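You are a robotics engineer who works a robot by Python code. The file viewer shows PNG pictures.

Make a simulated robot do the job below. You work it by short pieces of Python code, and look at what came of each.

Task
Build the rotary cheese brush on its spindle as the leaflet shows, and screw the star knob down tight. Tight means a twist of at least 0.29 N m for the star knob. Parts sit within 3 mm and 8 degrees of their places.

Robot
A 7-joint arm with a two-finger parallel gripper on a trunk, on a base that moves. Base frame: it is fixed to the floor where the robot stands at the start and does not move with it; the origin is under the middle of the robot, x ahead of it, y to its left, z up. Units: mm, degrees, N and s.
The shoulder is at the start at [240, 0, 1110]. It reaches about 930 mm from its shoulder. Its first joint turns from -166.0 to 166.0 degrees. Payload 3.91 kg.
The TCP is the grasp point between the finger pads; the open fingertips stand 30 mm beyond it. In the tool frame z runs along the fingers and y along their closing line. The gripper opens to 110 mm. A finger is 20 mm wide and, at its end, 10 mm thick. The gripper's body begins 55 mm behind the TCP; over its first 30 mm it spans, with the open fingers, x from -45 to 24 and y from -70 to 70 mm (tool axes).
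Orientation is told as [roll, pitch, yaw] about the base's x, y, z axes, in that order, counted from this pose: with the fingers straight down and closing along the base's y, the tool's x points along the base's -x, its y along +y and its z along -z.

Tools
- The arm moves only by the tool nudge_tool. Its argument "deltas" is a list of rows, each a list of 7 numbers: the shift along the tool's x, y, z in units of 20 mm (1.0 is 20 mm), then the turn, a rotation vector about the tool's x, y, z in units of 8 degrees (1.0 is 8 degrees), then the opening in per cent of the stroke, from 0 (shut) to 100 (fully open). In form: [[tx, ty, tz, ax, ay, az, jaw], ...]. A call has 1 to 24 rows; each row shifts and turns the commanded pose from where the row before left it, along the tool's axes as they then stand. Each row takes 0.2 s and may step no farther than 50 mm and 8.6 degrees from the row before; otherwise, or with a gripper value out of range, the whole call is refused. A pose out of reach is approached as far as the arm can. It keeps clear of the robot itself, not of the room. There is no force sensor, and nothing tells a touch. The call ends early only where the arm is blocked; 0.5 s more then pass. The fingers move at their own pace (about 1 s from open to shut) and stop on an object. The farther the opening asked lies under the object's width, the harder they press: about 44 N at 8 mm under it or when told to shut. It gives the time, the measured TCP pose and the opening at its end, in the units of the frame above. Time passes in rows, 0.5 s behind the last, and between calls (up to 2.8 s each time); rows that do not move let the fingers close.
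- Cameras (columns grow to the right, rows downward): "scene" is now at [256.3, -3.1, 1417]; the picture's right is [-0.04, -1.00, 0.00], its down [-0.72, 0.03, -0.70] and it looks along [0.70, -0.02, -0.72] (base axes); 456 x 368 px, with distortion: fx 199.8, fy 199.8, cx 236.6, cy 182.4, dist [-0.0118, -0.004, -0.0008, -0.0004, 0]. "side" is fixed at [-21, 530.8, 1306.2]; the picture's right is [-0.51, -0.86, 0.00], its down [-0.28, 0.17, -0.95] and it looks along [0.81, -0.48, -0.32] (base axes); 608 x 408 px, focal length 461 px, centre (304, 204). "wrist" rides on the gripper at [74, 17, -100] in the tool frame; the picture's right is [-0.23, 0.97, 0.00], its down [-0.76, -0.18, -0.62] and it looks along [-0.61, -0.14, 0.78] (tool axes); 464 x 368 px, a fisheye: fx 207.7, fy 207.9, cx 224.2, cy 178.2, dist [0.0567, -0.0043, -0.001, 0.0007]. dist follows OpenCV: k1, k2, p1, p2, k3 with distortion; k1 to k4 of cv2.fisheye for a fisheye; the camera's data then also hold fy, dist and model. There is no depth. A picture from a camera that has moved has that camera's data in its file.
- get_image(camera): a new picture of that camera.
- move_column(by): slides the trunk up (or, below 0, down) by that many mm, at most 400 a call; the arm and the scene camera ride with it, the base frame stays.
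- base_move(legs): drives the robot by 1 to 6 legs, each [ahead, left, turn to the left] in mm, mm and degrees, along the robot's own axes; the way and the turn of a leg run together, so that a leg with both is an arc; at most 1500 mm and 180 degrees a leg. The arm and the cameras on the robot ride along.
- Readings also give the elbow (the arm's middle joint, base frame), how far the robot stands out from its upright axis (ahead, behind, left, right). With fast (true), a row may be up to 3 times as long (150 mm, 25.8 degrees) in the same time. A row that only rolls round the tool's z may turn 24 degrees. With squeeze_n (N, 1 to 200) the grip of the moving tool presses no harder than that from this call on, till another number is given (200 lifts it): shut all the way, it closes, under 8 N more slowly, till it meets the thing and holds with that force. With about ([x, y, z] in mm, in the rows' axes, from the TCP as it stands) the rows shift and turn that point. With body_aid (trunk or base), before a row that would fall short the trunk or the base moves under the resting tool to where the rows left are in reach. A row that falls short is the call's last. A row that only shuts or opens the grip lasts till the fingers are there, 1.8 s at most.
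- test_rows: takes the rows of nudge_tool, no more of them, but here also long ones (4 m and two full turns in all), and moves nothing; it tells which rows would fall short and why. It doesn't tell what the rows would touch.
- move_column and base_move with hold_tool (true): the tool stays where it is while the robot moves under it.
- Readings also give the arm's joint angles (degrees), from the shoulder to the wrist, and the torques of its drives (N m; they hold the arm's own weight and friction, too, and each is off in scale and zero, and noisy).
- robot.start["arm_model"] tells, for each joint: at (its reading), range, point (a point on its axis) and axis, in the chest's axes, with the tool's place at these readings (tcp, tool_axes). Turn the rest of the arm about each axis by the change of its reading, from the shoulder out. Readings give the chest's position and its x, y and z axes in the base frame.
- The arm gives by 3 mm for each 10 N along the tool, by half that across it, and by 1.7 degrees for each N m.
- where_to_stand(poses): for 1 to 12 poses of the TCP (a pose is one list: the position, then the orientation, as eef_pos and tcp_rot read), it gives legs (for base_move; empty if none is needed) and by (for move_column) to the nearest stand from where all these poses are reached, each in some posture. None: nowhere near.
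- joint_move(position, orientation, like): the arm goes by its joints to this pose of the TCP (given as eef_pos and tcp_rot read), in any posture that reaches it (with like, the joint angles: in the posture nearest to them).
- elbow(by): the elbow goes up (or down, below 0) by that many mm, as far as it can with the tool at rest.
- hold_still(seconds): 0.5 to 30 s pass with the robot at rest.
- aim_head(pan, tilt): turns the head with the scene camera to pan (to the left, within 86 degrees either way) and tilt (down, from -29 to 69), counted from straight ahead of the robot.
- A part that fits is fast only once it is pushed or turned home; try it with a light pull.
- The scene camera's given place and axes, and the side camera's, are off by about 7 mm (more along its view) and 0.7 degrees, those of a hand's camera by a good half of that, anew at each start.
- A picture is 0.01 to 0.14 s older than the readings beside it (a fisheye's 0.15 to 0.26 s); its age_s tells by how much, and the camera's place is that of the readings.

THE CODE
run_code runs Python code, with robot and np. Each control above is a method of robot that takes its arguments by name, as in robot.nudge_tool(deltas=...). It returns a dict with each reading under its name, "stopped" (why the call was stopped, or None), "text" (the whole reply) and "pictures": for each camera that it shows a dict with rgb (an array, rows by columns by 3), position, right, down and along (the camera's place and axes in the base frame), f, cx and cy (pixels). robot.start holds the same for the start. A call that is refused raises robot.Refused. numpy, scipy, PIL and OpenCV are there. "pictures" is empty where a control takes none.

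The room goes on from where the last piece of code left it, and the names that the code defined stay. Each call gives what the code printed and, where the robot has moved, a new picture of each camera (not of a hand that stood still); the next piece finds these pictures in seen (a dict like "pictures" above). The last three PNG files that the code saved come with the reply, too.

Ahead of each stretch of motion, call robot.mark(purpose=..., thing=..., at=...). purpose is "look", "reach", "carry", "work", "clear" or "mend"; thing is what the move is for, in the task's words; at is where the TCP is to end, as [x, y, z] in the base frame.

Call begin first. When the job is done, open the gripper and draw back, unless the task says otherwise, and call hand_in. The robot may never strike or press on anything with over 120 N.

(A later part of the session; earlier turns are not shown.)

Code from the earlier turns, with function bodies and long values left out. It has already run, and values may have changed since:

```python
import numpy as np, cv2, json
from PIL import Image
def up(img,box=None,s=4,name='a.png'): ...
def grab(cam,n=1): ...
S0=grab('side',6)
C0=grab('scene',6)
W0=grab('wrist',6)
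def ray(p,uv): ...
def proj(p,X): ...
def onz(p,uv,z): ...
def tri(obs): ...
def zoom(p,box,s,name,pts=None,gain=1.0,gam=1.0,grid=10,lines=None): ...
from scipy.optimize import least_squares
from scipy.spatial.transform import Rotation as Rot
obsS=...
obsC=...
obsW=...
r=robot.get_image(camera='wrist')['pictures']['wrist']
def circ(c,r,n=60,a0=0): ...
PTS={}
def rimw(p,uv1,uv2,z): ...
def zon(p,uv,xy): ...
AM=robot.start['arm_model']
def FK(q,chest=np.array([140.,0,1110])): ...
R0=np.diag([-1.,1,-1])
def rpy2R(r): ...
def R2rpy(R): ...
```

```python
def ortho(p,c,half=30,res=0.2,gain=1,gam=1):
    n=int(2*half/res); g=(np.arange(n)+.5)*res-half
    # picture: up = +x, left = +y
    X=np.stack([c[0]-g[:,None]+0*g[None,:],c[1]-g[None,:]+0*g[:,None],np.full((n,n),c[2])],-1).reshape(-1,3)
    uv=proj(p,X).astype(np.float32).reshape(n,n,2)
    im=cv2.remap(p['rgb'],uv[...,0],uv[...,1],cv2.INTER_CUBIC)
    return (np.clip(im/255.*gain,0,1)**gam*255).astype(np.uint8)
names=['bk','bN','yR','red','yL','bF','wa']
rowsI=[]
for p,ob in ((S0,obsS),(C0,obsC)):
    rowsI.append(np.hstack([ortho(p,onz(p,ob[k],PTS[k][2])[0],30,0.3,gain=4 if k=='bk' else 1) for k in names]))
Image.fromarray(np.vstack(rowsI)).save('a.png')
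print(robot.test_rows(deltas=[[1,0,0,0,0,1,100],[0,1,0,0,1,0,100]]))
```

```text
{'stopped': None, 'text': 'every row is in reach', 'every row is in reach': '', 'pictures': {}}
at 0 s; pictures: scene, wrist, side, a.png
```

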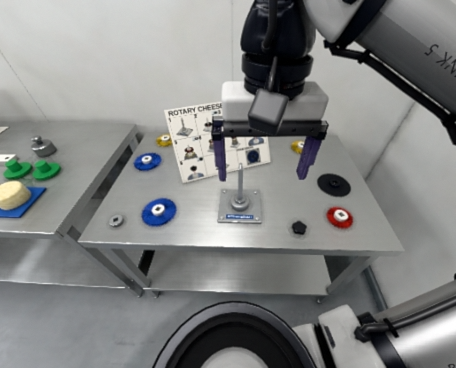

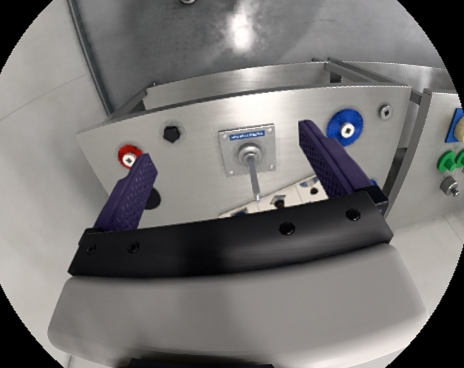

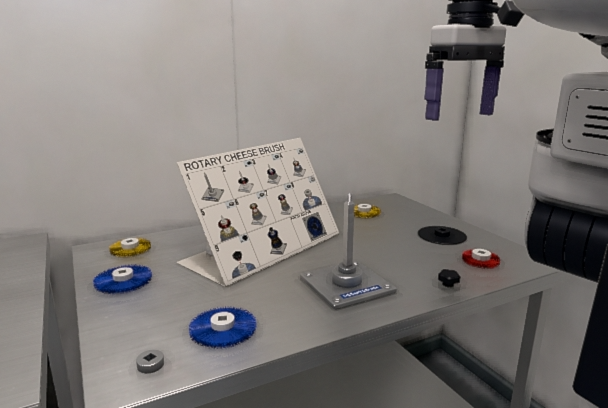

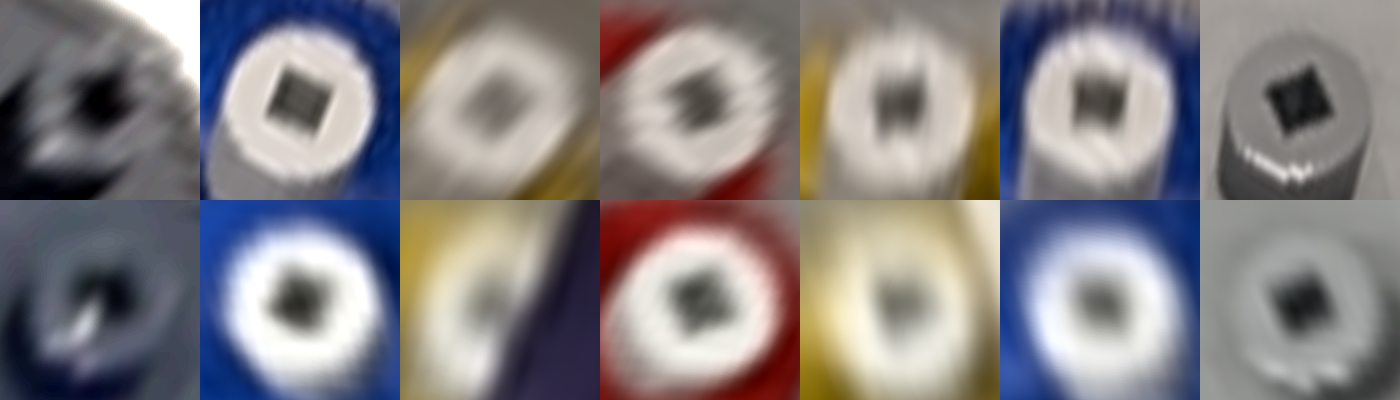

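```python
TILT=48.
def RB(az,t=TILT,roll=0):
    s,c=np.sin(np.radians(t)),np.cos(np.radians(t))
    B=np.array([[c,0,s],[0,-1,0],[s,0,-c]])
    return Rot.from_euler('z',az,degrees=True).as_matrix()@B@Rot.from_euler('z',roll,degrees=True).as_matrix()
CORN=np.array([-10.,0,30])
def tcp_for(G,az,t=TILT): return np.array(G,float)-RB(az,t)@CORN
def IK(P,R,q0,chest,it=60,qpref=None):
    q=np.array(q0,float); rg=np.array(AM['range'])
    for _ in range(it):
        p,Rr,pts,axs=FK(q,chest)
        e=np.r_[P-p,200*Rot.from_matrix(R@Rr.T).as_rotvec()]
        J=np.vstack([np.cross(axs,p-pts).T,200*axs.T])
        Jp=J.T@np.linalg.inv(J@J.T+100*np.eye(6))
        dq=np.degrees(Jp@e)
        lim=-np.clip(q-(rg[:,1]-15),0,None)+np.clip((rg[:,0]+15)-q,0,None)
        dq+=(np.eye(7)-Jp@J)@(lim*0.3)
        dq*=min(1,10/max(abs(dq).max(),1e-9)); q=np.clip(q+dq,rg[:,0],rg[:,1])
        if np.linalg.norm(e)<0.3: break
    return q,np.linalg.norm(e)
# state: commanded pose as TCP position + (az,tilt,roll)
CMD=dict(P=np.array([479.1,-48.7,1236.3]),a=np.array([-35.,0,-215.]),jaw=100.)
print(R2rpy(RB(*CMD['a'])))
from scipy.interpolate import CubicSpline, PchipInterpolator
def plan(wps,start=None,v=42.,w=8.2,acc=3,nmin=1,endslow=None):
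    """wps: list of (P,(az,tilt,roll),jaw). smooth spline; returns list of (P,a,jaw)"""
    st=start or CMD
    K=[np.r_[st['P'],st['a'],st['jaw']]]+[np.r_[p,a,j] for p,a,j in wps]; K=np.array(K,float)
    d=[max(np.linalg.norm(K[i+1,:3]-K[i,:3])/v,np.degrees(Rot.from_matrix(RB(*K[i+1,3:6])@RB(*K[i,3:6]).T).magnitude())/w,np.abs(K[i+1,3:6]-K[i,3:6]).max()/w,1e-3) for i in range(len(K)-1)]
    u=np.r_[0,np.cumsum(d)]
    f=PchipInterpolator(u,K,axis=0)
    uu=np.linspace(0,u[-1],600); Q=f(uu)
    Rs=Rot.from_matrix([RB(*a) for a in Q[:,3:6]])
    ds=np.maximum(np.linalg.norm(np.diff(Q[:,:3],axis=0),axis=1)/v,np.degrees((Rs[1:]*Rs[:-1].inv()).magnitude())/w)+1e-9
    s=np.r_[0,np.cumsum(ds)]
    N=max(nmin,1)
    while True:
        i=np.arange(N); wt=np.minimum(1,np.minimum((i+1)/(acc+0.),(N-i)/((endslow or acc)+0.)))
        if wt.sum()>=s[-1]: break
        N+=1
    ss=np.cumsum(wt)/wt.sum()*s[-1]
    Q=f(np.interp(ss,s,uu)); Q[-1]=K[-1]
    return [(x[:3],x[3:6],x[6]) for x in Q]
def torows(path,start=None):
    st=start or CMD; P=st['P']; R=RB(*st['a']); rows=[]
    for p,a,j in path:
        Rn=RB(*a); rows.append([*(R.T@(p-P)/20),*(np.degrees(Rot.from_matrix(R.T@Rn).as_rotvec())/8),float(np.clip(j,0,100))]); P,R=p,Rn
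    return [[float(x) for x in r] for r in rows]
def simq(path,q0,chest,verbose=True,every=3):
    q=np.array(q0); out=[]
    for i,(p,a,j) in enumerate(path):
        q,e=IK(p,RB(*a),q,chest); out.append(q)
        if verbose and (i%every==0 or i==len(path)-1): print(i,p.round(0),np.round(a),q.round(0),round(e,1),'elbow',FK(q,chest)[2][3].round(0))
    return out
ch=np.array([140.,0,1110])
pre=tcp_for([839,-445,885],-35)
pa=plan([(pre,(-35,TILT,0),65)])
print(len(pa)); qs=simq(pa,robot.start['joint angles'],ch)
for az in (-50,-25,-4,20,45):
    st=dict(P=pre,a=np.array([-35,TILT,0]),jaw=0)
    pb=plan([(tcp_for([738,-32,1040],az),(az,TILT,0),0)],st)
    q=simq(pb,qs[-1],ch,False)[-1]
    st=dict(P=pb[-1][0],a=pb[-1][1],jaw=0)
    pc=plan([(tcp_for([738,-32,845],az),(az,TILT,0),0)],st)
    print('az',az); simq(pc,q,ch,every=3)
```

```text
[0. 0. 0.]
29
0 [ 483.  -53. 1232.] [ -35.    1. -212.] [  84.  113.  -41.  122.  -41.  113. -119.] 0.3 elbow [ 296. -317. 1275.]
3 [ 518.  -92. 1200.] [ -35.    5. -191.] [  92.  115.  -48.  124.  -50.  105. -110.] 0.0 elbow [ 256. -317. 1284.]
6 [ 556. -135. 1164.] [ -35.   11. -167.] [ 94. 113. -56. 124. -61.  99. -92.] 0.0 elbow [ 247. -324. 1270.]
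9 [ 595. -178. 1128.] [ -35.   16. -143.] [ 94. 111. -64. 123. -73.  93. -73.] 0.0 elbow [ 247. -332. 1253.]
12 [ 633. -221. 1092.] [ -35.   21. -119.] [ 94. 109. -72. 121. -84.  86. -53.] 0.0 elbow [ 251. -338. 1238.]
15 [ 672. -264. 1056.] [-35.  27. -96.] [ 92. 106. -79. 117. -94.  80. -32.] 0.0 elbow [ 261. -345. 1217.]
18 [ 711. -307. 1020.] [-35.  32. -72.] [  90.  101.  -85.  112. -105.   74.  -10.] 0.0 elbow [ 276. -352. 1183.]
21 [ 749. -350.  984.] [-35.  37. -48.] [  87.   94.  -88.  105. -116.   69.   11.] 0.0 elbow [ 294. -357. 1139.]
24 [ 788. -393.  948.] [-35.  43. -24.] [  84.   86.  -88.   96. -127.   64.   30.] 0.0 elbow [ 314. -353. 1086.]
27 [ 822. -431.  917.] [-35.  47.  -3.] [  80.   78.  -85.   86. -136.   59.   46.] 0.0 elbow [ 337. -341. 1040.]
28 [ 826. -436.  913.] [-35.  48.   0.] [  79.   77.  -85.   84. -137.   58.   48.] 0.3 elbow [ 340. -339. 1034.]
az -50
0 [ 728.  -20. 1055.] [-50.  48.   0.] [  49.  107.  -86.  122. -115.  110.  117.] 0.1 elbow [ 492. -237. 1217.]
3 [728. -20. 951.] [-50.  48.   0.] [  46.  104. -102.  124. -122.  102.  127.] 0.0 elbow [ 509. -228. 1193.]
6 [728. -20. 873.] [-50.  48.   0.] [  43.   99. -111.  121. -130.   99.  132.] 0.2 elbow [ 525. -219. 1151.]
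az -25
0 [ 724.  -25. 1055.] [-25.  48.   0.] [  59.   91.  -76.  132. -129.  103.   88.] 0.3 elbow [ 454. -291. 1123.]
3 [724. -25. 951.] [-25.  48.   0.] [  61.   85.  -92.  134. -143.   97.   94.] 0.0 elbow [ 447. -295. 1078.]
6 [724. -25. 873.] [-25.  48.   0.] [  61.   81. -104.  131. -153.   92.   98.] 0.3 elbow [ 444. -292. 1046.]
az -4
0 [ 722.  -31. 1055.] [-4. 48.  0.] [  70.   88.  -74.  135. -125.   84.   67.] 0.0 elbow [ 397. -326. 1106.]
3 [722. -31. 951.] [-4. 48.  0.] [  72.   80.  -90.  137. -142.   79.   70.] 0.0 elbow [ 382. -327. 1048.]
6 [722. -31. 873.] [-4. 48.  0.] [  74.   75. -102.  134. -154.   74.   72.] 0.0 elbow [ 370. -322. 1008.]
az 20
0 [ 723.  -37. 1055.] [20. 48.  0.] [  79.   87.  -74.  131. -109.   64.   36.] 0.0 elbow [ 343. -347. 1100.]
3 [723. -37. 951.] [20. 48.  0.] [  81.   78.  -89.  133. -124.   58.   36.] 0.0 elbow [ 327. -343. 1037.]
6 [723. -37. 873.] [20. 48.  0.] [  83.   71.  -99.  130. -136.   53.   35.] 0.0 elbow [ 313. -333.  989.]
az 45
0 [ 727.  -43. 1055.] [45. 48.  0.] [ 80.  85. -74. 121. -83.  59.  -5.] 0.0 elbow [ 335. -348. 1085.]
3 [727. -43. 951.] [45. 48.  0.] [ 83.  76. -86. 122. -93.  53.  -8.] 0.0 elbow [ 319. -343. 1028.]
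6 [727. -43. 873.] [45. 48.  0.] [  84.   71.  -95.  120. -100.   48.  -12.] 0.3 elbow [ 308. -334.  988.]
at 0 s; pictures: none, as the robot has not moved
```

```python
LOG=[]; LAST=dict(robot.start)
def run(path,**kw):
    global LAST
    i=0
    while i<len(path):
        seg=path[i:i+24]; rows=torows(seg)
        r=robot.nudge_tool(deltas=rows,**kw); LAST=r
        CMD['P'],CMD['a'],CMD['jaw']=np.array(seg[-1][0]),np.array(seg[-1][1]),float(seg[-1][2])
        e=np.array(r['eef_pos'])-CMD['P']; er=np.degrees(Rot.from_matrix(rpy2R(r['tcp_rot'])@RB(*CMD['a']).T).as_rotvec())
        print('t',r['time_s'],'pos',r['eef_pos'],'err',e.round(1),er.round(2),'open',r['opening'],'stopped',r['stopped']); print('   q',r['joint angles'],'tq',r['joint torques'],'elbow',r['elbow'],'chest',r['chest position'])
        if r['stopped'] or np.linalg.norm(e)>15: print(r['text']); return r
        i+=24
    return r
def test(path): return robot.test_rows(deltas=torows(path[:24]))['text']
def snap(name,n=4,others=True):
    d=dict(name=name,w=grab('wrist',n),eef=np.array(LAST['eef_pos']),rot=np.array(LAST['tcp_rot']),cmdP=CMD['P'].copy(),cmdR=RB(*CMD['a']),opening=LAST['opening'],q=LAST['joint angles'],tq=LAST['joint torques'])
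    if others: d['s']=grab('side',2); d['c']=grab('scene',2)
    LOG.append(d); R=rpy2R(d['rot']); w=d['w']
    print('snap',len(LOG)-1,name,'cam in tool',(R.T@(w['position']-d['eef'])).round(2),(R.T@w['along']).round(4),'std',round(w['std'],1))
    return d
LOG.append(dict(name='start',w=W0,s=S0,c=C0,eef=np.array(robot.start['eef_pos']),rot=np.array(robot.start['tcp_rot']),cmdP=CMD['P'].copy(),cmdR=R0,opening=109.7))
pa=plan([(np.array([770.,-375,985]),(-35,38,-42),70)],w=8.5)
print(len(pa),test(pa))
robot.mark(purpose='reach',thing='black disc',at=[826,-436,826])
r=run(pa); print(r['text'])
d=snap('toBk1')
zoom(d['w'],(0,0,464,368),3,'a.png',grid=20)
```

```text
23 every row is in reach
t 5.2 pos [769.6, -374.0, 984.8] err [-0.4  1.  -0.2] [-0.03  0.12  0.09] open 77.3 stopped None
   q [84.6, 93.7, -87.9, 98.3, -116.2, 67.5, 12.5] tq [-0.36, 16.66, 6.96, -0.25, -0.54, -0.21, 0.05] elbow [312.2, -355.4, 1131.2] chest [140.0, -0.6, 1108.0]
time_s: 5.2
eef_pos: [769.6, -374.0, 984.8]
tcp_rot: [27.6, 27.1, -166.1]
opening: 77.3
joint angles: [84.6, 93.7, -87.9, 98.3, -116.2, 67.5, 12.5]
joint torques: [-0.36, 16.66, 6.96, -0.25, -0.54, -0.21, 0.05]
elbow: [312.2, -355.4, 1131.2]
joints allow a turn about the tool's z of: [200.0, -190.0]
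trunk travel left (down, up): [-625.0, 57.0]
robot x, y, heading: [3.3, 2.2, 0.0]
stands out: [799.0, 340.0, 340.0, 432.0]
chest position: [140.0, -0.6, 1108.0]
chest axes: [[1.0, 0.0, 0.0], [0.0, 1.0, 0.0], [0.0, 0.0, 1.0]]
head pan, tilt: [-2.0, 45.8]
snap 1 toBk1 cam in tool [ 72.77  16.9  -99.6 ] [-0.6073 -0.1416  0.7818] std 6.3
at 5 s; pictures: scene, wrist, side, a.png
```

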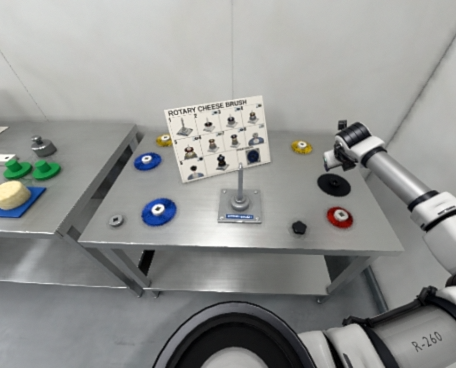

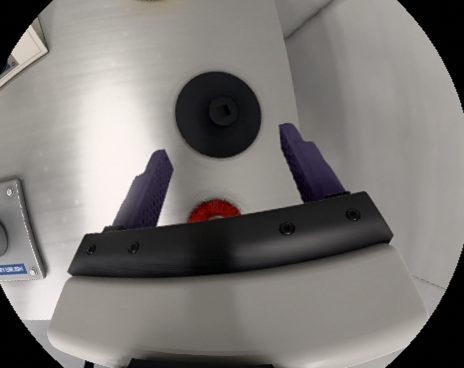

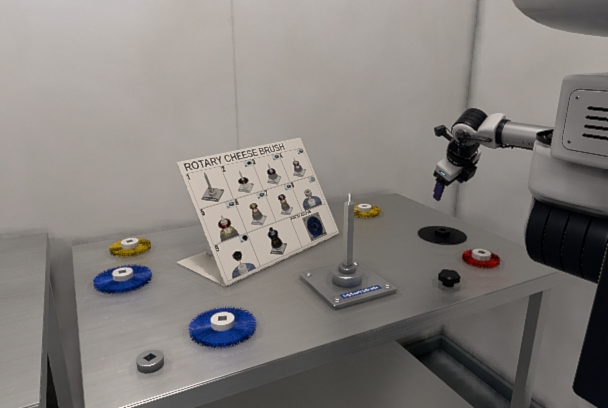

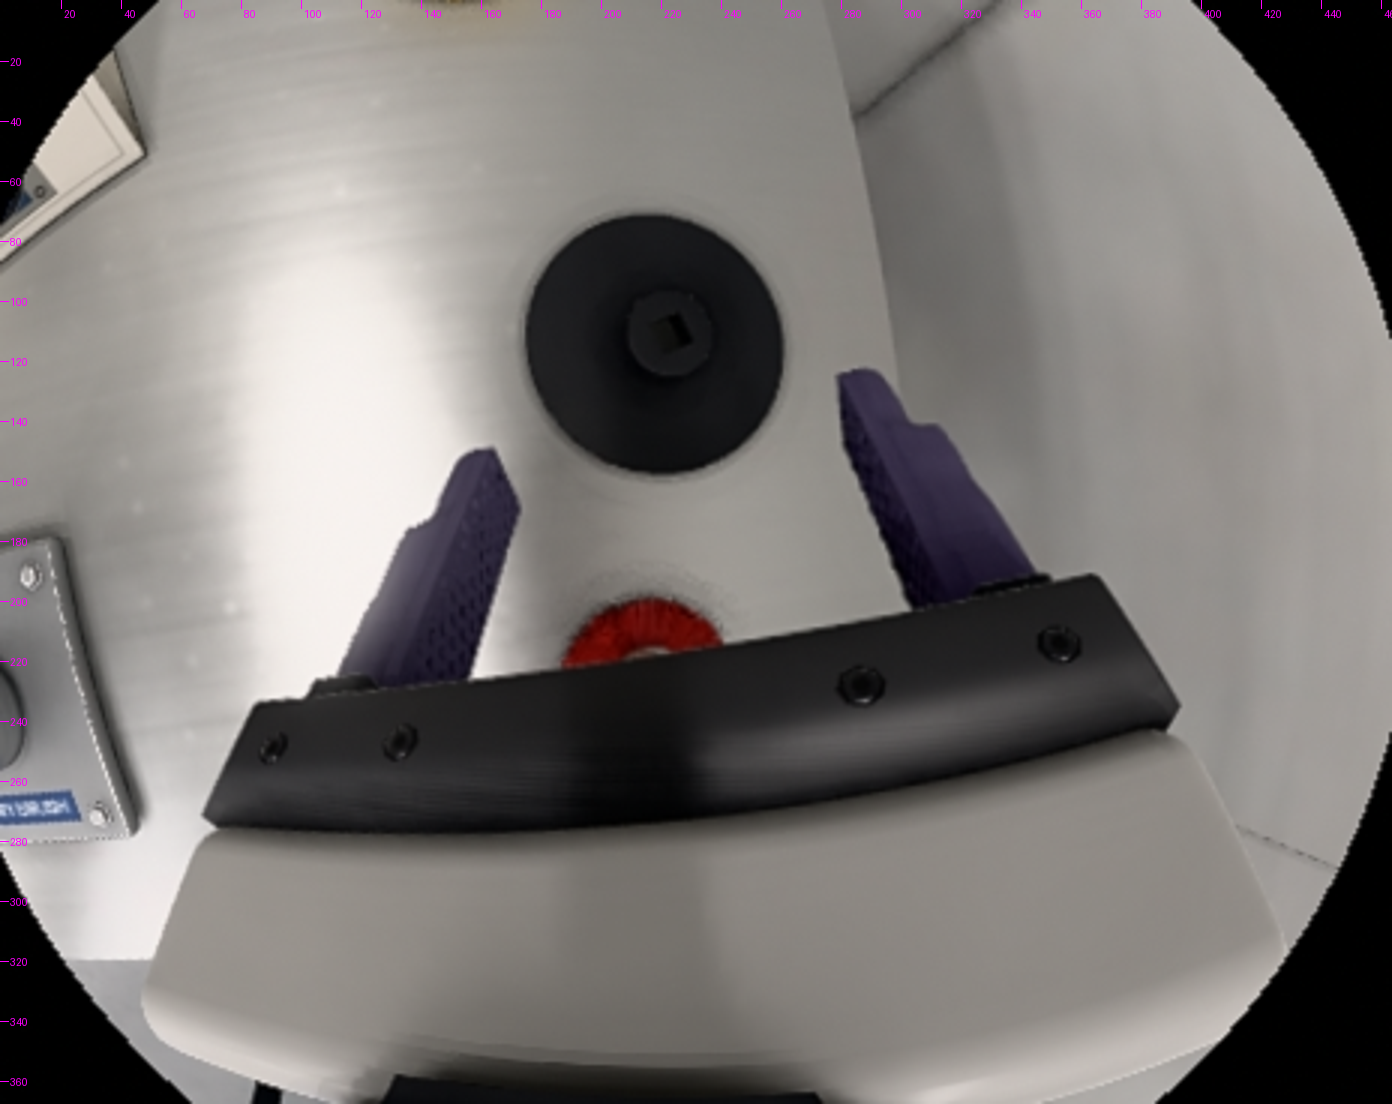

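```python
d=LOG[1]; 
for L in LOG:
    w=L['w']; print((L['cmdR'].T@(w['position']-L['cmdP'])).round(2),(L['cmdR'].T@w['along']).round(4),(L['cmdR'].T@w['right']).round(4))
w=grab('wrist',8); d['w']=w
ims=[robot.get_image(camera='wrist')['pictures']['wrist']['rgb'] for i in range(4)]; print([i[50:100,50:100].mean().round(1) for i in ims])
zoom(w,(165,60,275,170),9,'a.png',gain=4)
# nominal finger outline
def fingerpts(op):
    L=[]
    for s in (1,-1):
        y=s*op/2
        L.append([(10,y,-40),(10,y,30),(-10,y,30),(-10,y,-40)]); L.append([(10,y,30),(10,y+s*10,30),(10,y+s*10,5)])
    return L
def dense(L,n=12):
    L=np.array(L,float); return np.vstack([np.linspace(L[i],L[i+1],n) for i in range(len(L)-1)])
def toolw(d,X): return d['eef']+np.array(X,float)@rpy2R(d['rot']).T
zoom(w,(100,110,360,240),5,'b.png',gain=1.5,lines=[proj(w,toolw(d,dense(L))) for L in fingerpts(77.3)])
zoom(W0,(90,110,390,240),4.5,'c.png',gain=1.5,lines=[proj(W0,toolw(LOG[0],dense(L))) for L in fingerpts(109.7)])
```

```text
[  73.6   17.8 -101. ] [-0.6065 -0.1432  0.7821] [-0.2278  0.9737  0.0017]
[ 72.71  15.81 -99.89] [-0.6087 -0.1407  0.7809] [-0.2264  0.974  -0.001 ]
[np.float64(204.0), np.float64(185.8), np.float64(188.8), np.float64(191.7)]
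at 5 s; pictures: a.png, b.png, c.png
```

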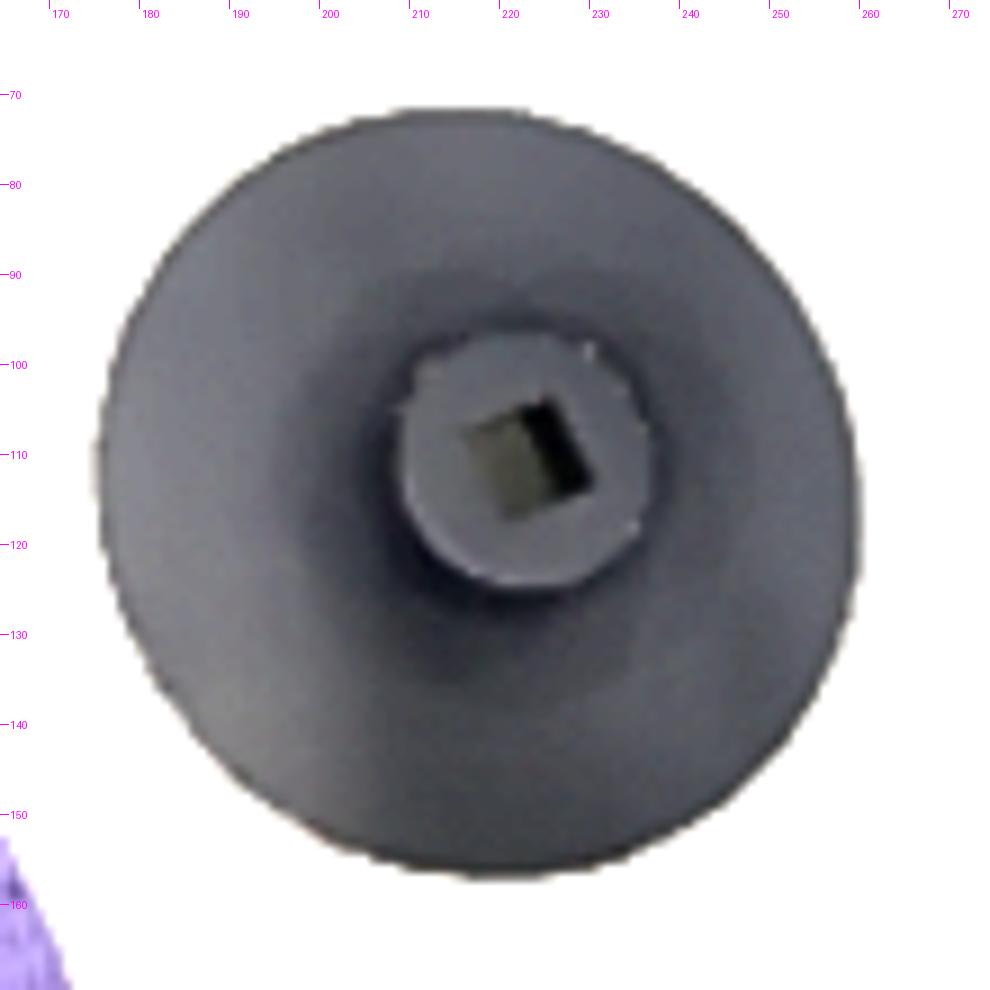

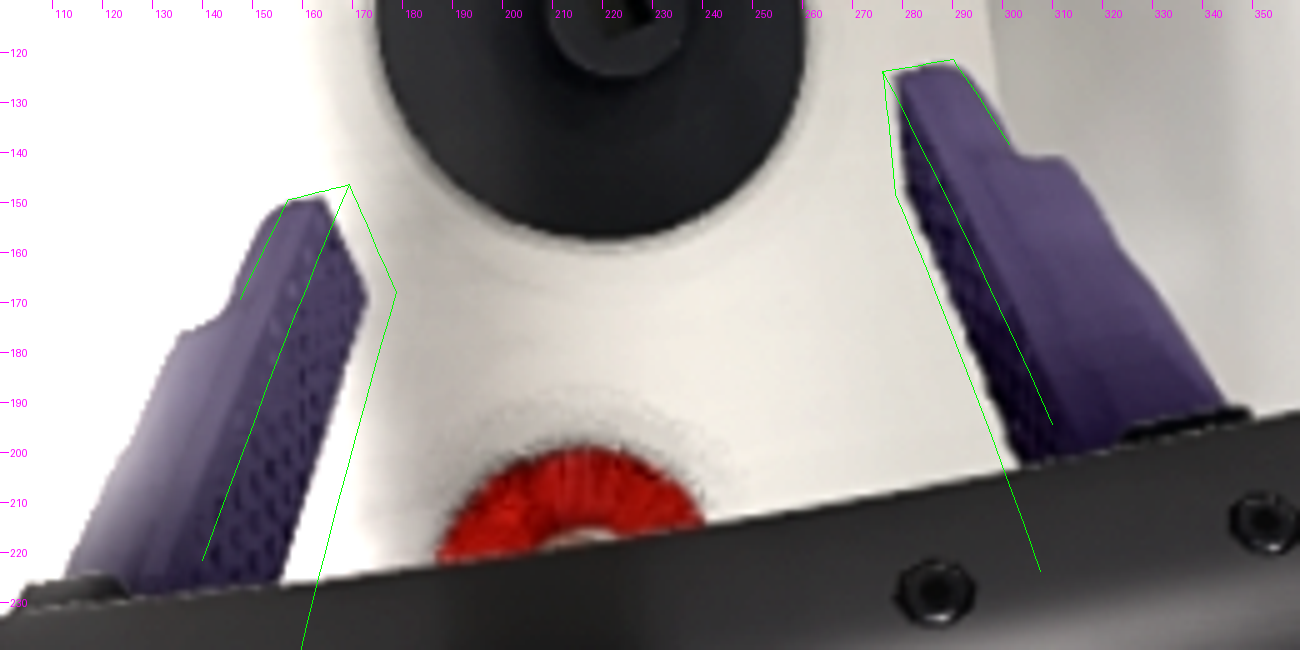

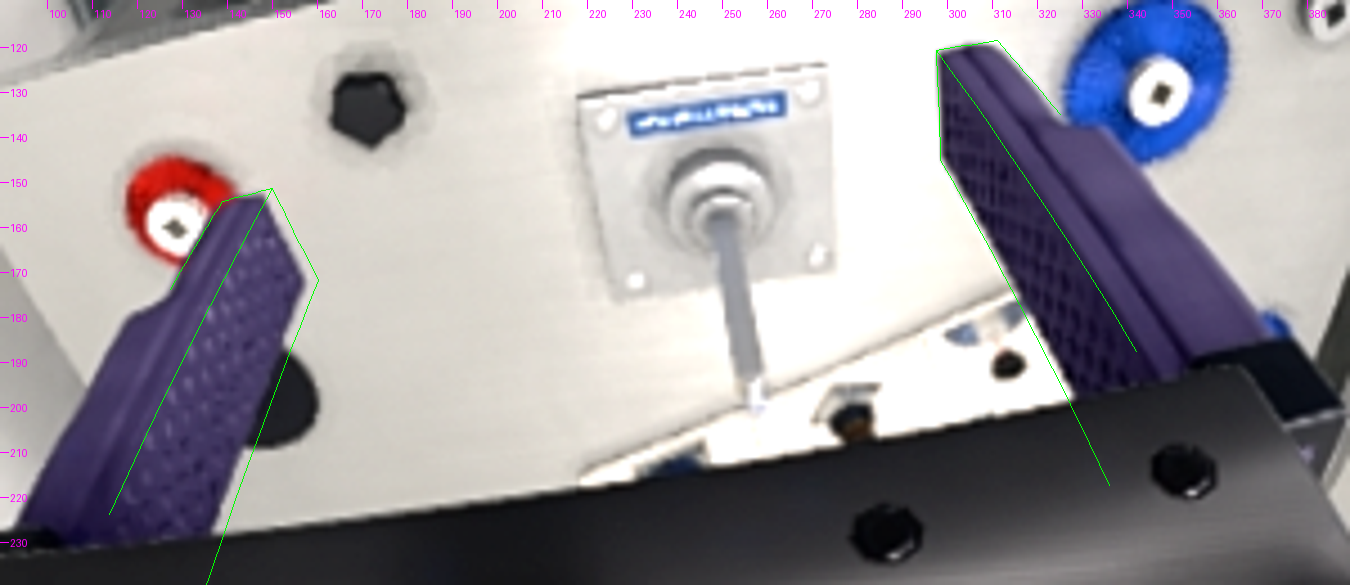

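```python
print(w['age_s'],seen['wrist']['age_s'] if 'wrist' in seen else None)
w2=grab('wrist',4); print(w2['age_s'],w2['position'],w['position'])
r=robot.hold_still(seconds=0.5); LAST=r; print(r['text'])
w3=grab('wrist',8); print(w3['age_s'],w3['position'])
def both(a,b,box,s,name,**k):
    A=zoom(a,box,s,None,**k); B=zoom(b,box,s,None,**k); im=Image.new('RGB',(A.width,A.height*2)); im.paste(A,(0,0)); im.paste(B,(0,A.height)); im.save(name)
both(w2,w3,(130,60,330,190),5,'a.png',gain=1.5,lines=[proj(w3,toolw(d,dense(L))) for L in fingerpts(77.3)])
```

```text
0.225 0.225
0.225 [ 782.5 -338.7 1103.5] [ 782.5 -338.7 1103.5]
time_s: 5.8
eef_pos: [769.5, -373.9, 984.9]
tcp_rot: [27.7, 27.1, -166.0]
opening: 77.3
joint angles: [84.6, 93.7, -87.9, 98.4, -116.2, 67.6, 12.5]
joint torques: [-0.21, 16.3, 7.16, -0.58, -0.47, -0.27, -0.01]
elbow: [308.5, -353.8, 1133.9]
trunk travel left (down, up): [-625.0, 57.0]
robot x, y, heading: [3.3, 2.2, 0.0]
stands out: [799.0, 340.0, 340.0, 432.0]
chest position: [140.0, -0.6, 1108.0]
chest axes: [[1.0, 0.0, 0.0], [0.0, 1.0, 0.0], [0.0, 0.0, 1.0]]
head pan, tilt: [-2.0, 45.8]
0.235 [ 782.5 -338.5 1103.5]
at 6 s; pictures: scene, wrist, side, a.png
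```

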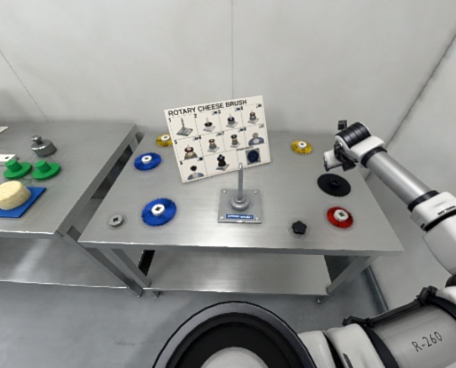

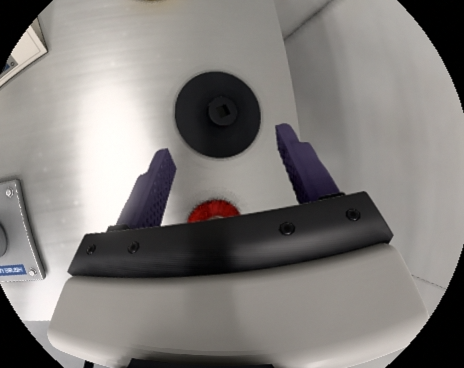

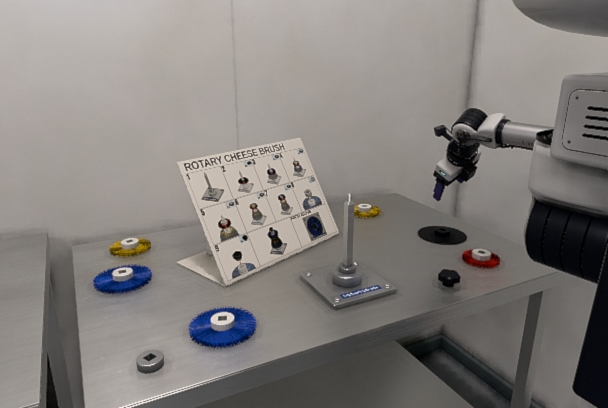

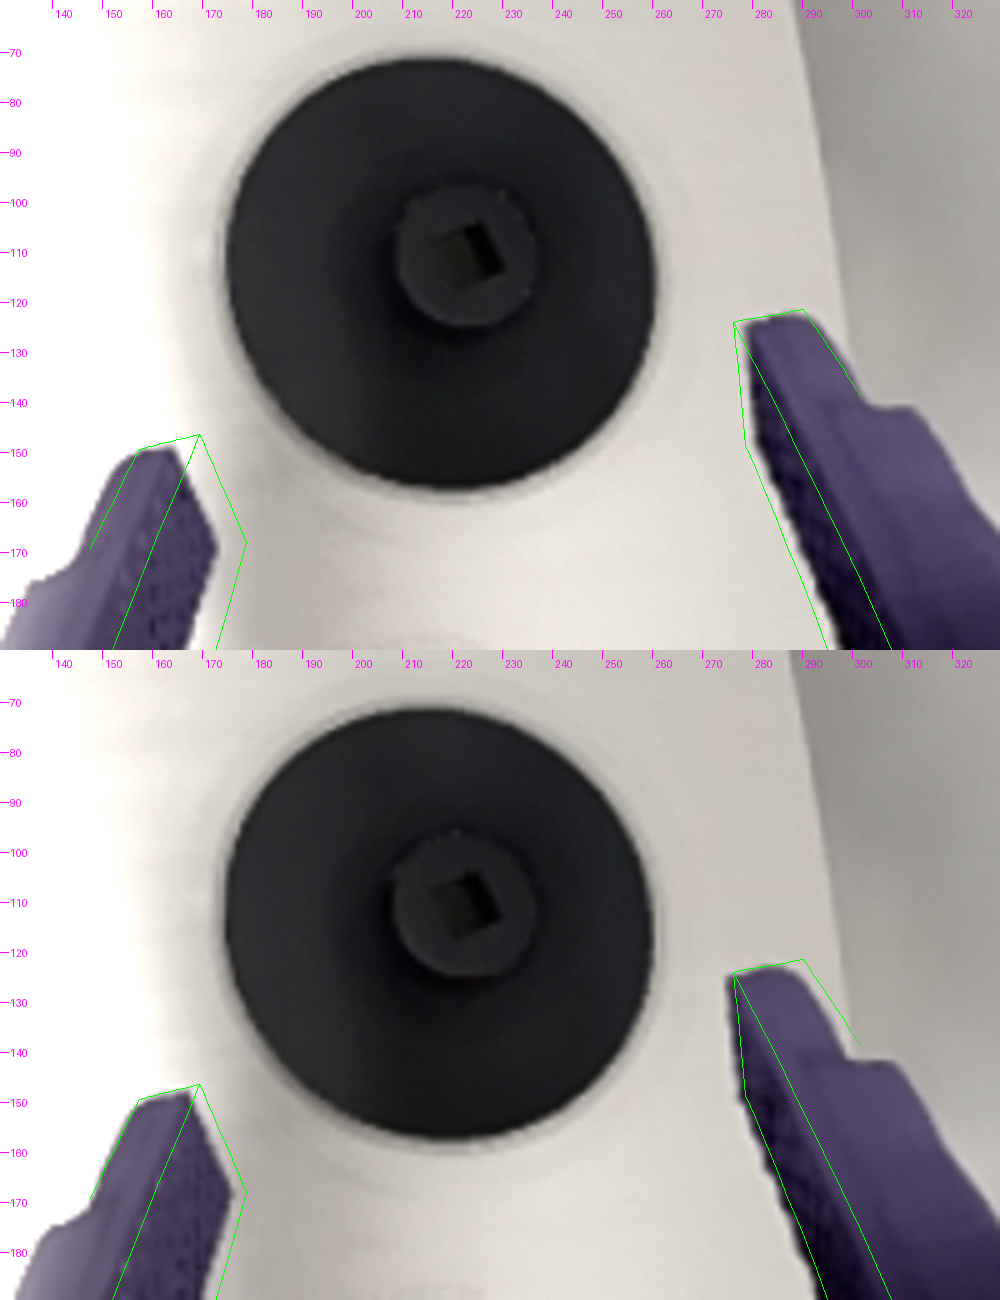

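```python
d=LOG[1]; d['w']=w3; d['eef']=np.array(r['eef_pos']); d['rot']=np.array(r['tcp_rot']); d['s']=grab('side',3); d['c']=grab('scene',3)
from scipy.ndimage import map_coordinates, gaussian_filter
def gray(p,mode='g'):
    a=p['rgb'].astype(float)
    if mode=='min': return a.min(2)
    if mode=='sat': return a.max(2)-a.min(2)
    return a.mean(2)
def findedges(img,uv,nrm,rng=3.,pol=0,thr=1.0):
    t=np.arange(-rng-1,rng+1.01,0.25); tan=np.c_[-nrm[:,1],nrm[:,0]]
    pr=0
    for o in (-0.7,0,0.7):
        pp=uv[:,None,:]+t[None,:,None]*nrm[:,None,:]+o*tan[:,None,:]
        pr=pr+map_coordinates(img,[pp[...,1],pp[...,0]],order=1,mode='nearest')/3
    g=(pr[:,6:]-pr[:,:-6])/1.5; tt=t[3:-3]
    g=np.abs(g) if pol==0 else g*pol
    k=np.argmax(g,1); out=np.zeros(len(uv)); ok=(k>0)&(k<len(tt)-1)&(g.max(1)>thr)
    for i in range(len(uv)):
        m=(np.abs(tt-tt[k[i]])<=1.5); ww=np.clip(g[i]-0.4*g[i,k[i]],0,None)*m
        out[i]=(ww*tt).sum()/max(ww.sum(),1e-9)
    return uv+out[:,None]*nrm,ok
def ring(c,r,n=48,a0=0,a1=360):
    a=np.radians(np.linspace(a0,a1,n,endpoint=False)); e=np.c_[np.cos(a),np.sin(a),0*a]
    return np.array(c)+r*e, np.c_[-e[:,1],e[:,0],0*a]
def square(c,s,yaw,n=6,m=0.7,sides=range(4)):
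    X=[];T=[]
    for k in sides:
        a=np.radians(yaw+90*k); e=np.array([np.cos(a),np.sin(a),0]); t=np.array([-e[1],e[0],0])
        for u in np.linspace(-m,m,n): X.append(np.array(c)+e*s/2+t*u*s/2); T.append(t)
    return np.array(X),np.array(T)
def efit(model,x0,rngs=(4,2.5,1.5,1.5),prior=None,verbose=True,fs=0.3):
    """model(x)-> list of (cam,img,X,T,pol,weight); normals point outward for ccw curves seen from above"""
    x=np.array(x0,float)
    for rng in rngs:
        D=[]
        for cam,img,X,T,pol,wt in model(x):
            uv=proj(cam,X); tv=proj(cam,X+0.1*T)-uv; tv/=np.linalg.norm(tv,axis=1,keepdims=True); n=np.c_[-tv[:,1],tv[:,0]]
            e,ok=findedges(img,uv,n,rng,pol); D.append((e,n,ok))
        def res(x):
            o=[(((proj(m[0],m[2])-e)*n).sum(1)*m[5])[ok] for m,(e,n,ok) in zip(model(x),D)]
            if prior: o.append(np.array(prior(x)))
            return np.concatenate(o)
        s=least_squares(res,x,loss='soft_l1' if rng>2 else 'cauchy',f_scale=fs); x=s.x
    if verbose:
        print('fit',x.round(2),'med res',[ (int(ok.sum()),round(float(np.median(np.abs(((proj(m[0],m[2])-e)*n).sum(1)[ok]))),2) if ok.any() else None) for m,(e,n,ok) in zip(model(x),D)])
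    return x
def sqline(c,s,yaw):
    a=np.radians(yaw+45+90*np.arange(5)); return dense(np.c_[c[0]+s/2**.5*np.cos(a),c[1]+s/2**.5*np.sin(a),np.full(5,c[2])],5)
w=d['w']; G=gray(w)
X,e=tri([(w,(222,110.4)),(S0,obsS['bk']),(C0,obsC['bk'])]); print(X,e)
c=onz(w,[(215.3,107),(224.8,103.3),(229.7,113.6),(220.3,117.3)],X[2]); print(c.round(1)); v=c[1]-c[0]+c[2]-c[3]; yaw=np.degrees(np.arctan2(v[1],v[0]))%90; print(yaw)
def mdl(x): 
    return [(w,G,*ring([x[0],x[1],x[2]],x[3]),1,1),(w,G,*ring([x[0],x[1],X[2]],x[4]),-1,1),(w,G,*square([x[0],x[1],X[2]],x[5],x[6]),1,1)]
x=efit(mdl,[X[0],X[1],792,67,21,17,yaw])
zoom(w,(165,60,275,170),9,'a.png',gain=4,lines=[proj(w,circ([x[0],x[1],x[2]],x[3])),proj(w,circ([x[0],x[1],X[2]],x[4])),proj(w,sqline([x[0],x[1],X[2]],x[5],x[6]))])
zoom(d['c'],(160,85,280,190),10,'b.png')
```

```text
[ 840.95582707 -444.84079827  804.16404014] [[1.4, 0.9], [-0.9, -0.1], [-0.1, 0.1]]
[[ 849.1 -433.5  804.2]
 [ 853.1 -449.6  804.2]
 [ 836.1 -454.2  804.2]
 [ 832.3 -438.1  804.2]]
13.409451856000615
fit [ 842.12 -443.76  788.54   71.9    22.59   17.59   15.04] med res [(48, 0.1), (48, 0.2), (24, 0.15)]
at 6 s; pictures: a.png, b.png
```

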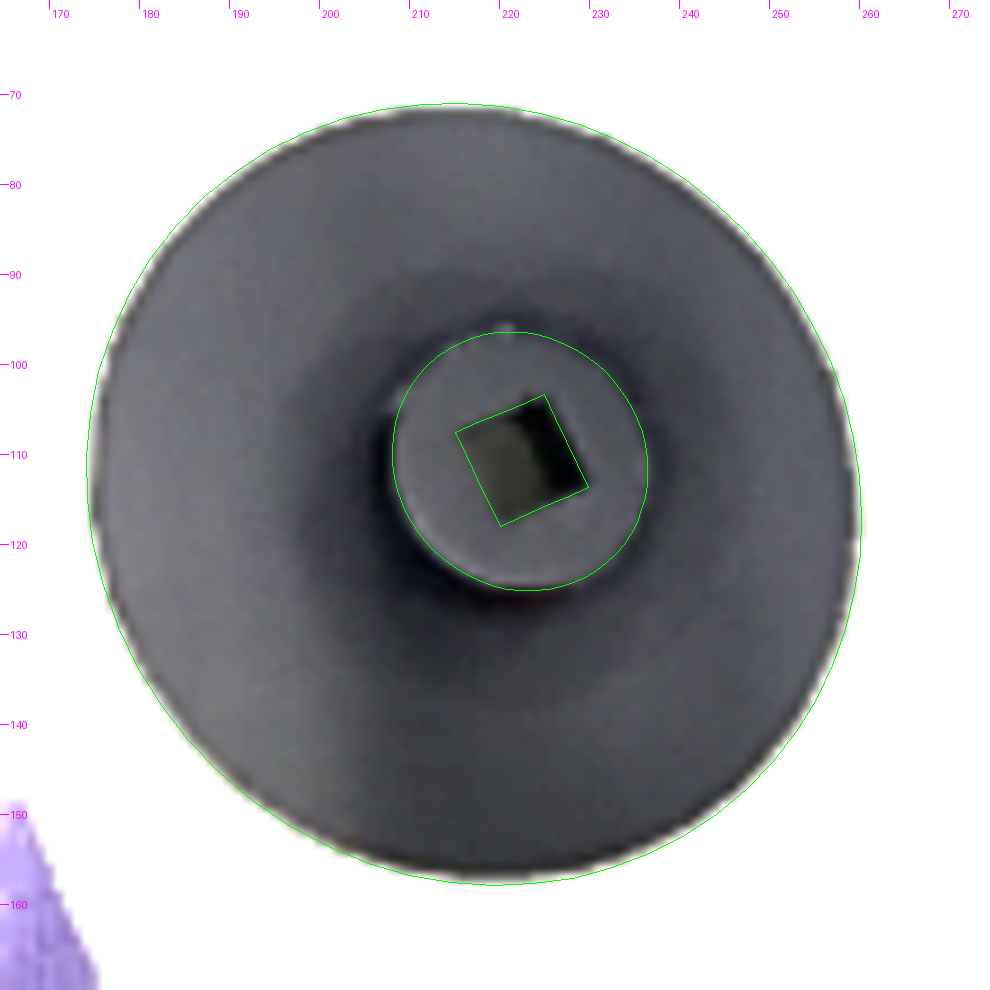

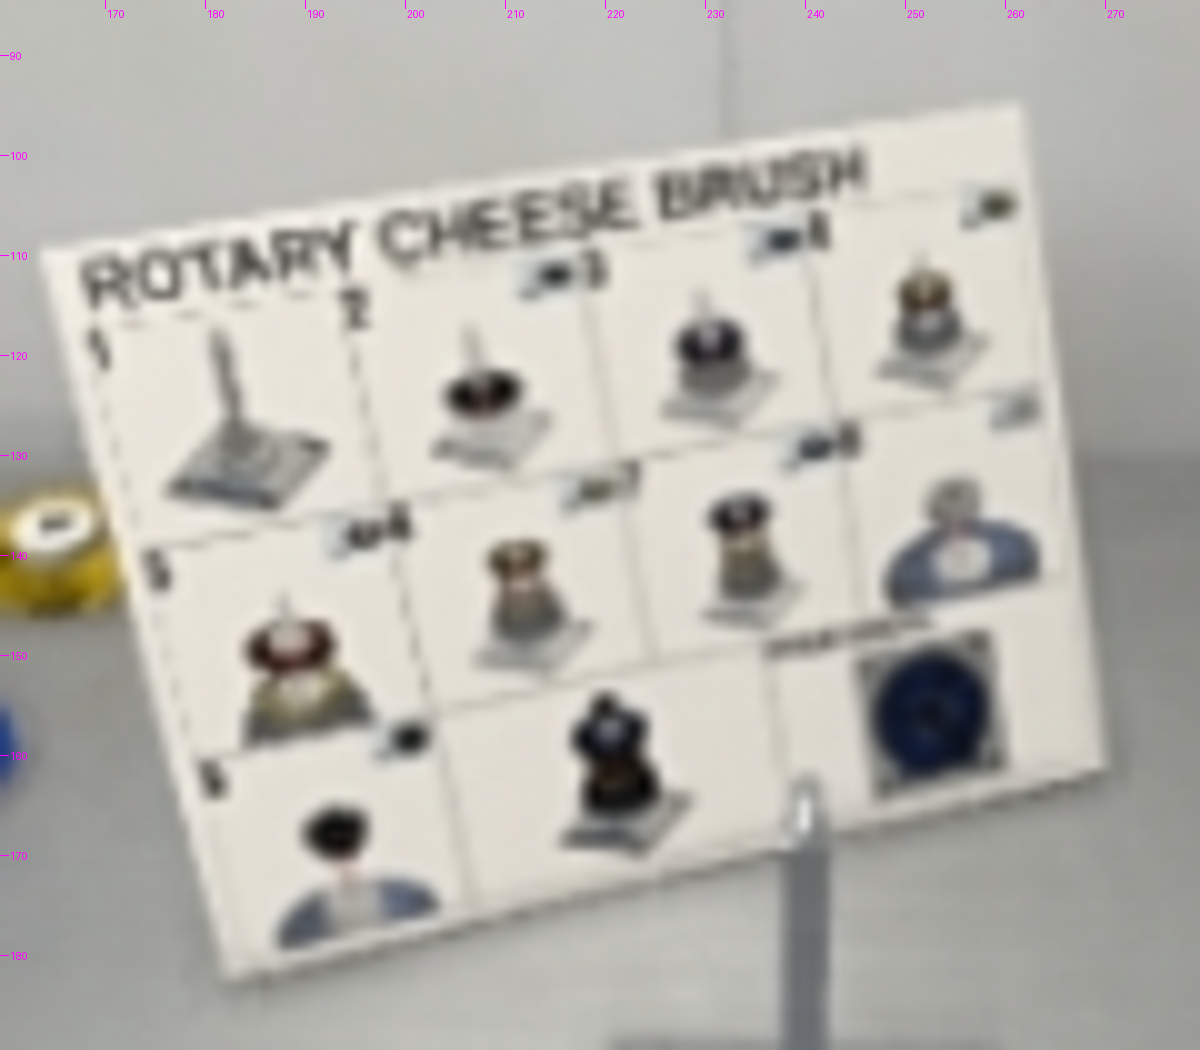

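```python
_plan=plan
def go(wps,jaw=None,jaw_at=0,tail=1,**k):
    """path through (G corner point, az) or (P,angles) waypoints; jaw is switched in one step"""
    W=[]
    for p,a in wps:
        if np.isscalar(a): W.append((tcp_for(p,a),(a,TILT,0),0))
        else: W.append((np.array(p,float),a,0))
    pa=_plan(W,**k); j0=(k.get('start') or CMD)['jaw']
    pa=[(p,a,(jaw if jaw is not None and i>=jaw_at else j0)) for i,(p,a,_) in enumerate(pa)]
    return pa+[pa[-1]]*tail
pa=go([([842,-444,850],14.5)],v=30,w=7)
print(len(pa),test(pa)); simq(pa,LAST['joint angles'],ch)
r=run(pa); d=snap('preBk',8)
zoom(d['w'],(130,40,330,220),6,'a.png',gain=3)
```

```text
9 every row is in reach
0 [ 773. -379.  979.] [-32.  39. -39.] [  85.   92.  -88.   98. -116.   65.   11.] 0.3 elbow [ 306. -355. 1126.]
3 [ 800. -413.  929.] [ -9.  43. -20.] [  86.   82.  -86.   86. -106.   50.   -9.] 0.1 elbow [ 302. -353. 1064.]
6 [ 824. -444.  883.] [12. 47. -2.] [ 78.  74. -78.  63. -82.  53. -41.] 0.0 elbow [ 343. -334. 1017.]
8 [ 827. -448.  878.] [14. 48.  0.] [ 77.  73. -77.  59. -79.  54. -45.] 0.0 elbow [ 353. -330. 1014.]
t 8.0 pos [826.8, -446.3, 875.6] err [-0.1  1.6 -1.9] [-0.17 -0.15  0.18] open 77.3 stopped None
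   q [76.8, 73.0, -76.5, 59.2, -80.2, 54.3, -44.5] tq [-0.74, 20.14, 6.02, 4.3, 0.54, -0.41, -0.03] elbow [352.3, -329.1, 1012.0] chest [140.0, -0.6, 1108.0]
snap 2 preBk cam in tool [  75.47   17.47 -101.77] [-0.6058 -0.1402  0.7831] std 5.2
at 8 s; pictures: scene, wrist, side, a.png
```

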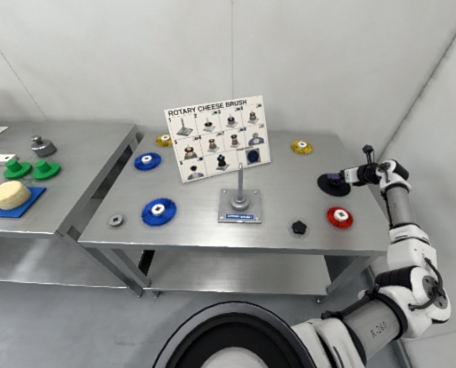

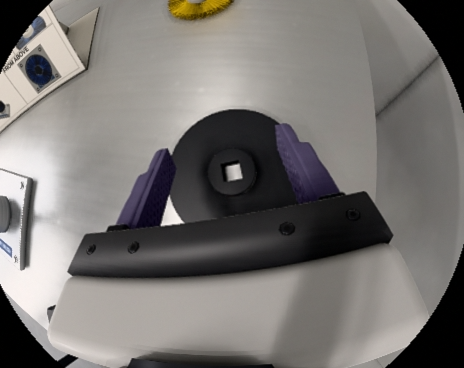

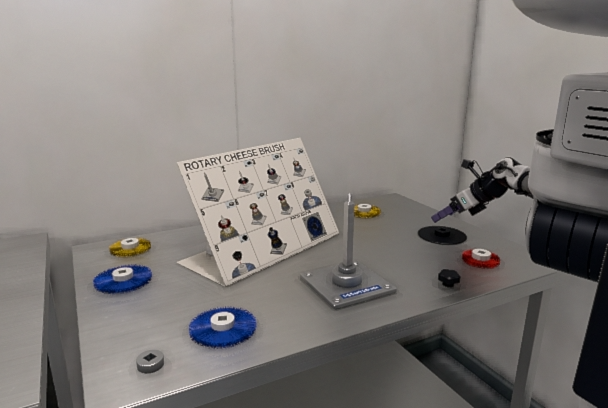

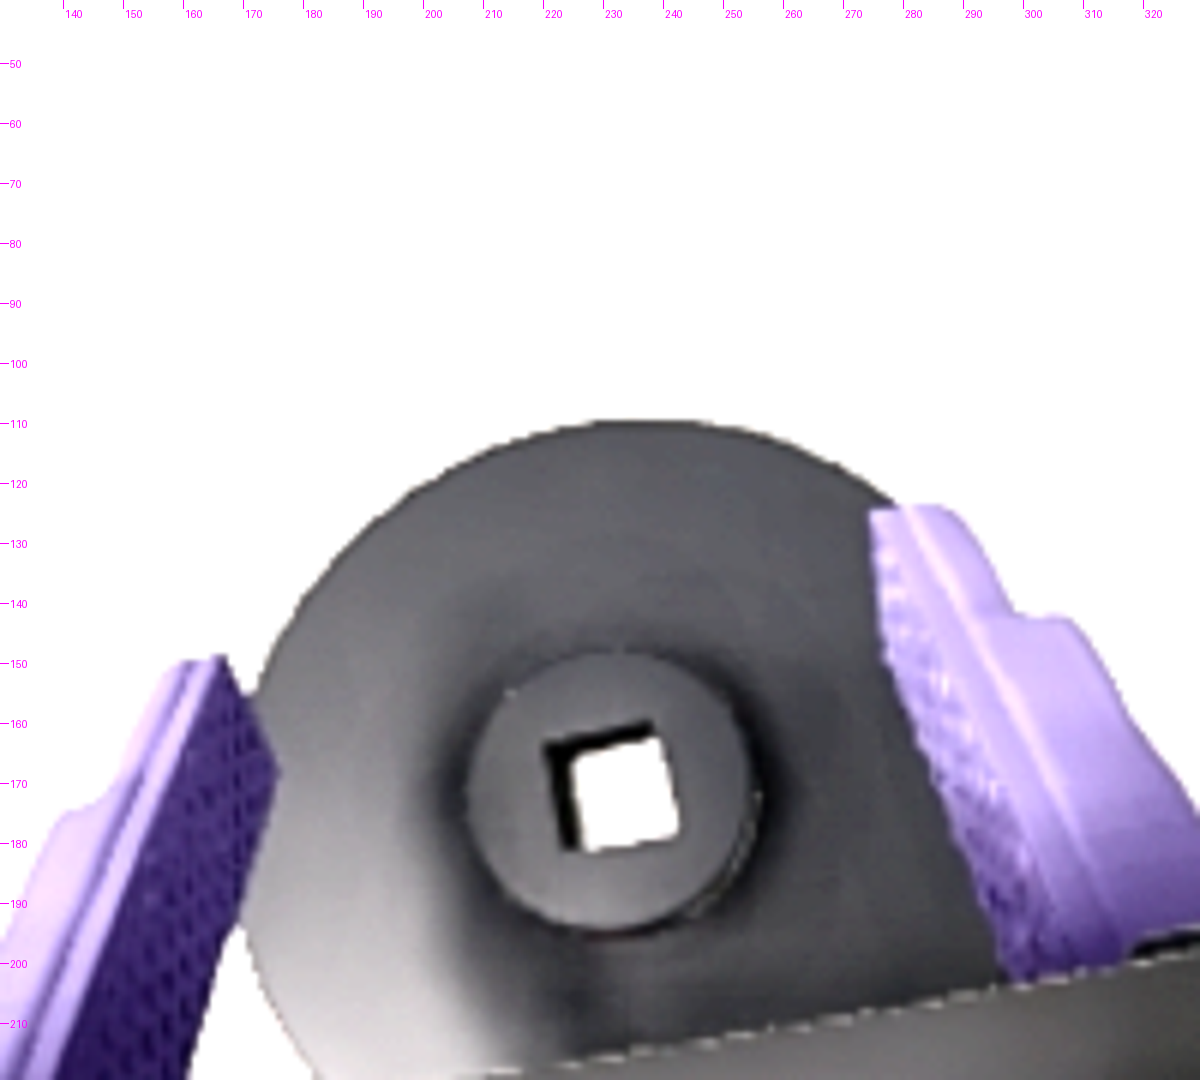

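```python
def camR(p): return np.stack([p['right'],p['down'],p['along']],1)
Rn=Rot.from_matrix([rpy2R(L['rot']).T@camR(L['w']) for L in LOG]).mean().as_matrix(); tn=np.array([74.,17,-100.3])
print(Rn.round(4))
def mkcam(p,pos,R): 
    q=dict(p); q['position']=pos; q['right'],q['down'],q['along']=R[:,0],R[:,1],R[:,2]; return q
def rv(v): return Rot.from_rotvec(np.radians(v)).as_matrix()
def seg(a,b,n):
    a=np.array(a,float);b=np.array(b,float); return np.linspace(a,b,n),np.tile((b-a)/np.linalg.norm(b-a),(n,1))
G0,G1=gray(W0),gray(LOG[1]['w'])
def mdl(x):
    out=[]
    for L,G in ((LOG[0],G0),(LOG[1],G1)):
        cam=mkcam(L['w'],tn+x[:3],rv(x[3:6])@Rn); h=L['opening']/2+x[6]
        for s in (1,-1):
            out.append((cam,G,*seg((8,s*h,30),(-8,s*h,30),8),0,1))
            out.append((cam,G,*seg((-10,s*h,27),(-10,s*h,5),8),0,1))
            out.append((cam,G,*seg((10,s*(h+1.5),30),(10,s*(h+5),30),3),0,1))
    return out
xm=efit(mdl,np.zeros(7),prior=lambda x:np.r_[x[:3]/2.3,x[3:6]/0.25,x[6]/0.5]*0.5,rngs=(3,2,1.5))
MT,MR=tn+xm[:3],rv(xm[3:6])@Rn
cam=mkcam(W0,MT,MR)
zoom(LOG[1]['w'],(140,110,320,210),7,'a.png',gain=1.3,lines=[proj(cam,dense(L)) for L in fingerpts(77.3+2*xm[6])])
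zoom(W0,(130,110,330,210),6.5,'b.png',gain=1.3,lines=[proj(cam,dense(L)) for L in fingerpts(109.7+2*xm[6])])
```

```text
[[-2.281e-01 -7.615e-01 -6.067e-01]
 [ 9.736e-01 -1.783e-01 -1.423e-01]
 [ 2.000e-04 -6.232e-01  7.821e-01]]
fit [-1.43  1.57  0.83  0.02  0.06 -0.05  0.61] med res [(8, 0.06), (8, 0.54), (3, 0.28), (8, 0.06), (8, 0.24), (3, 0.32), (8, 0.29), (8, 0.15), (3, 0.22), (8, 0.21), (8, 0.1), (3, 0.28)]
at 8 s; pictures: a.png, b.png
```

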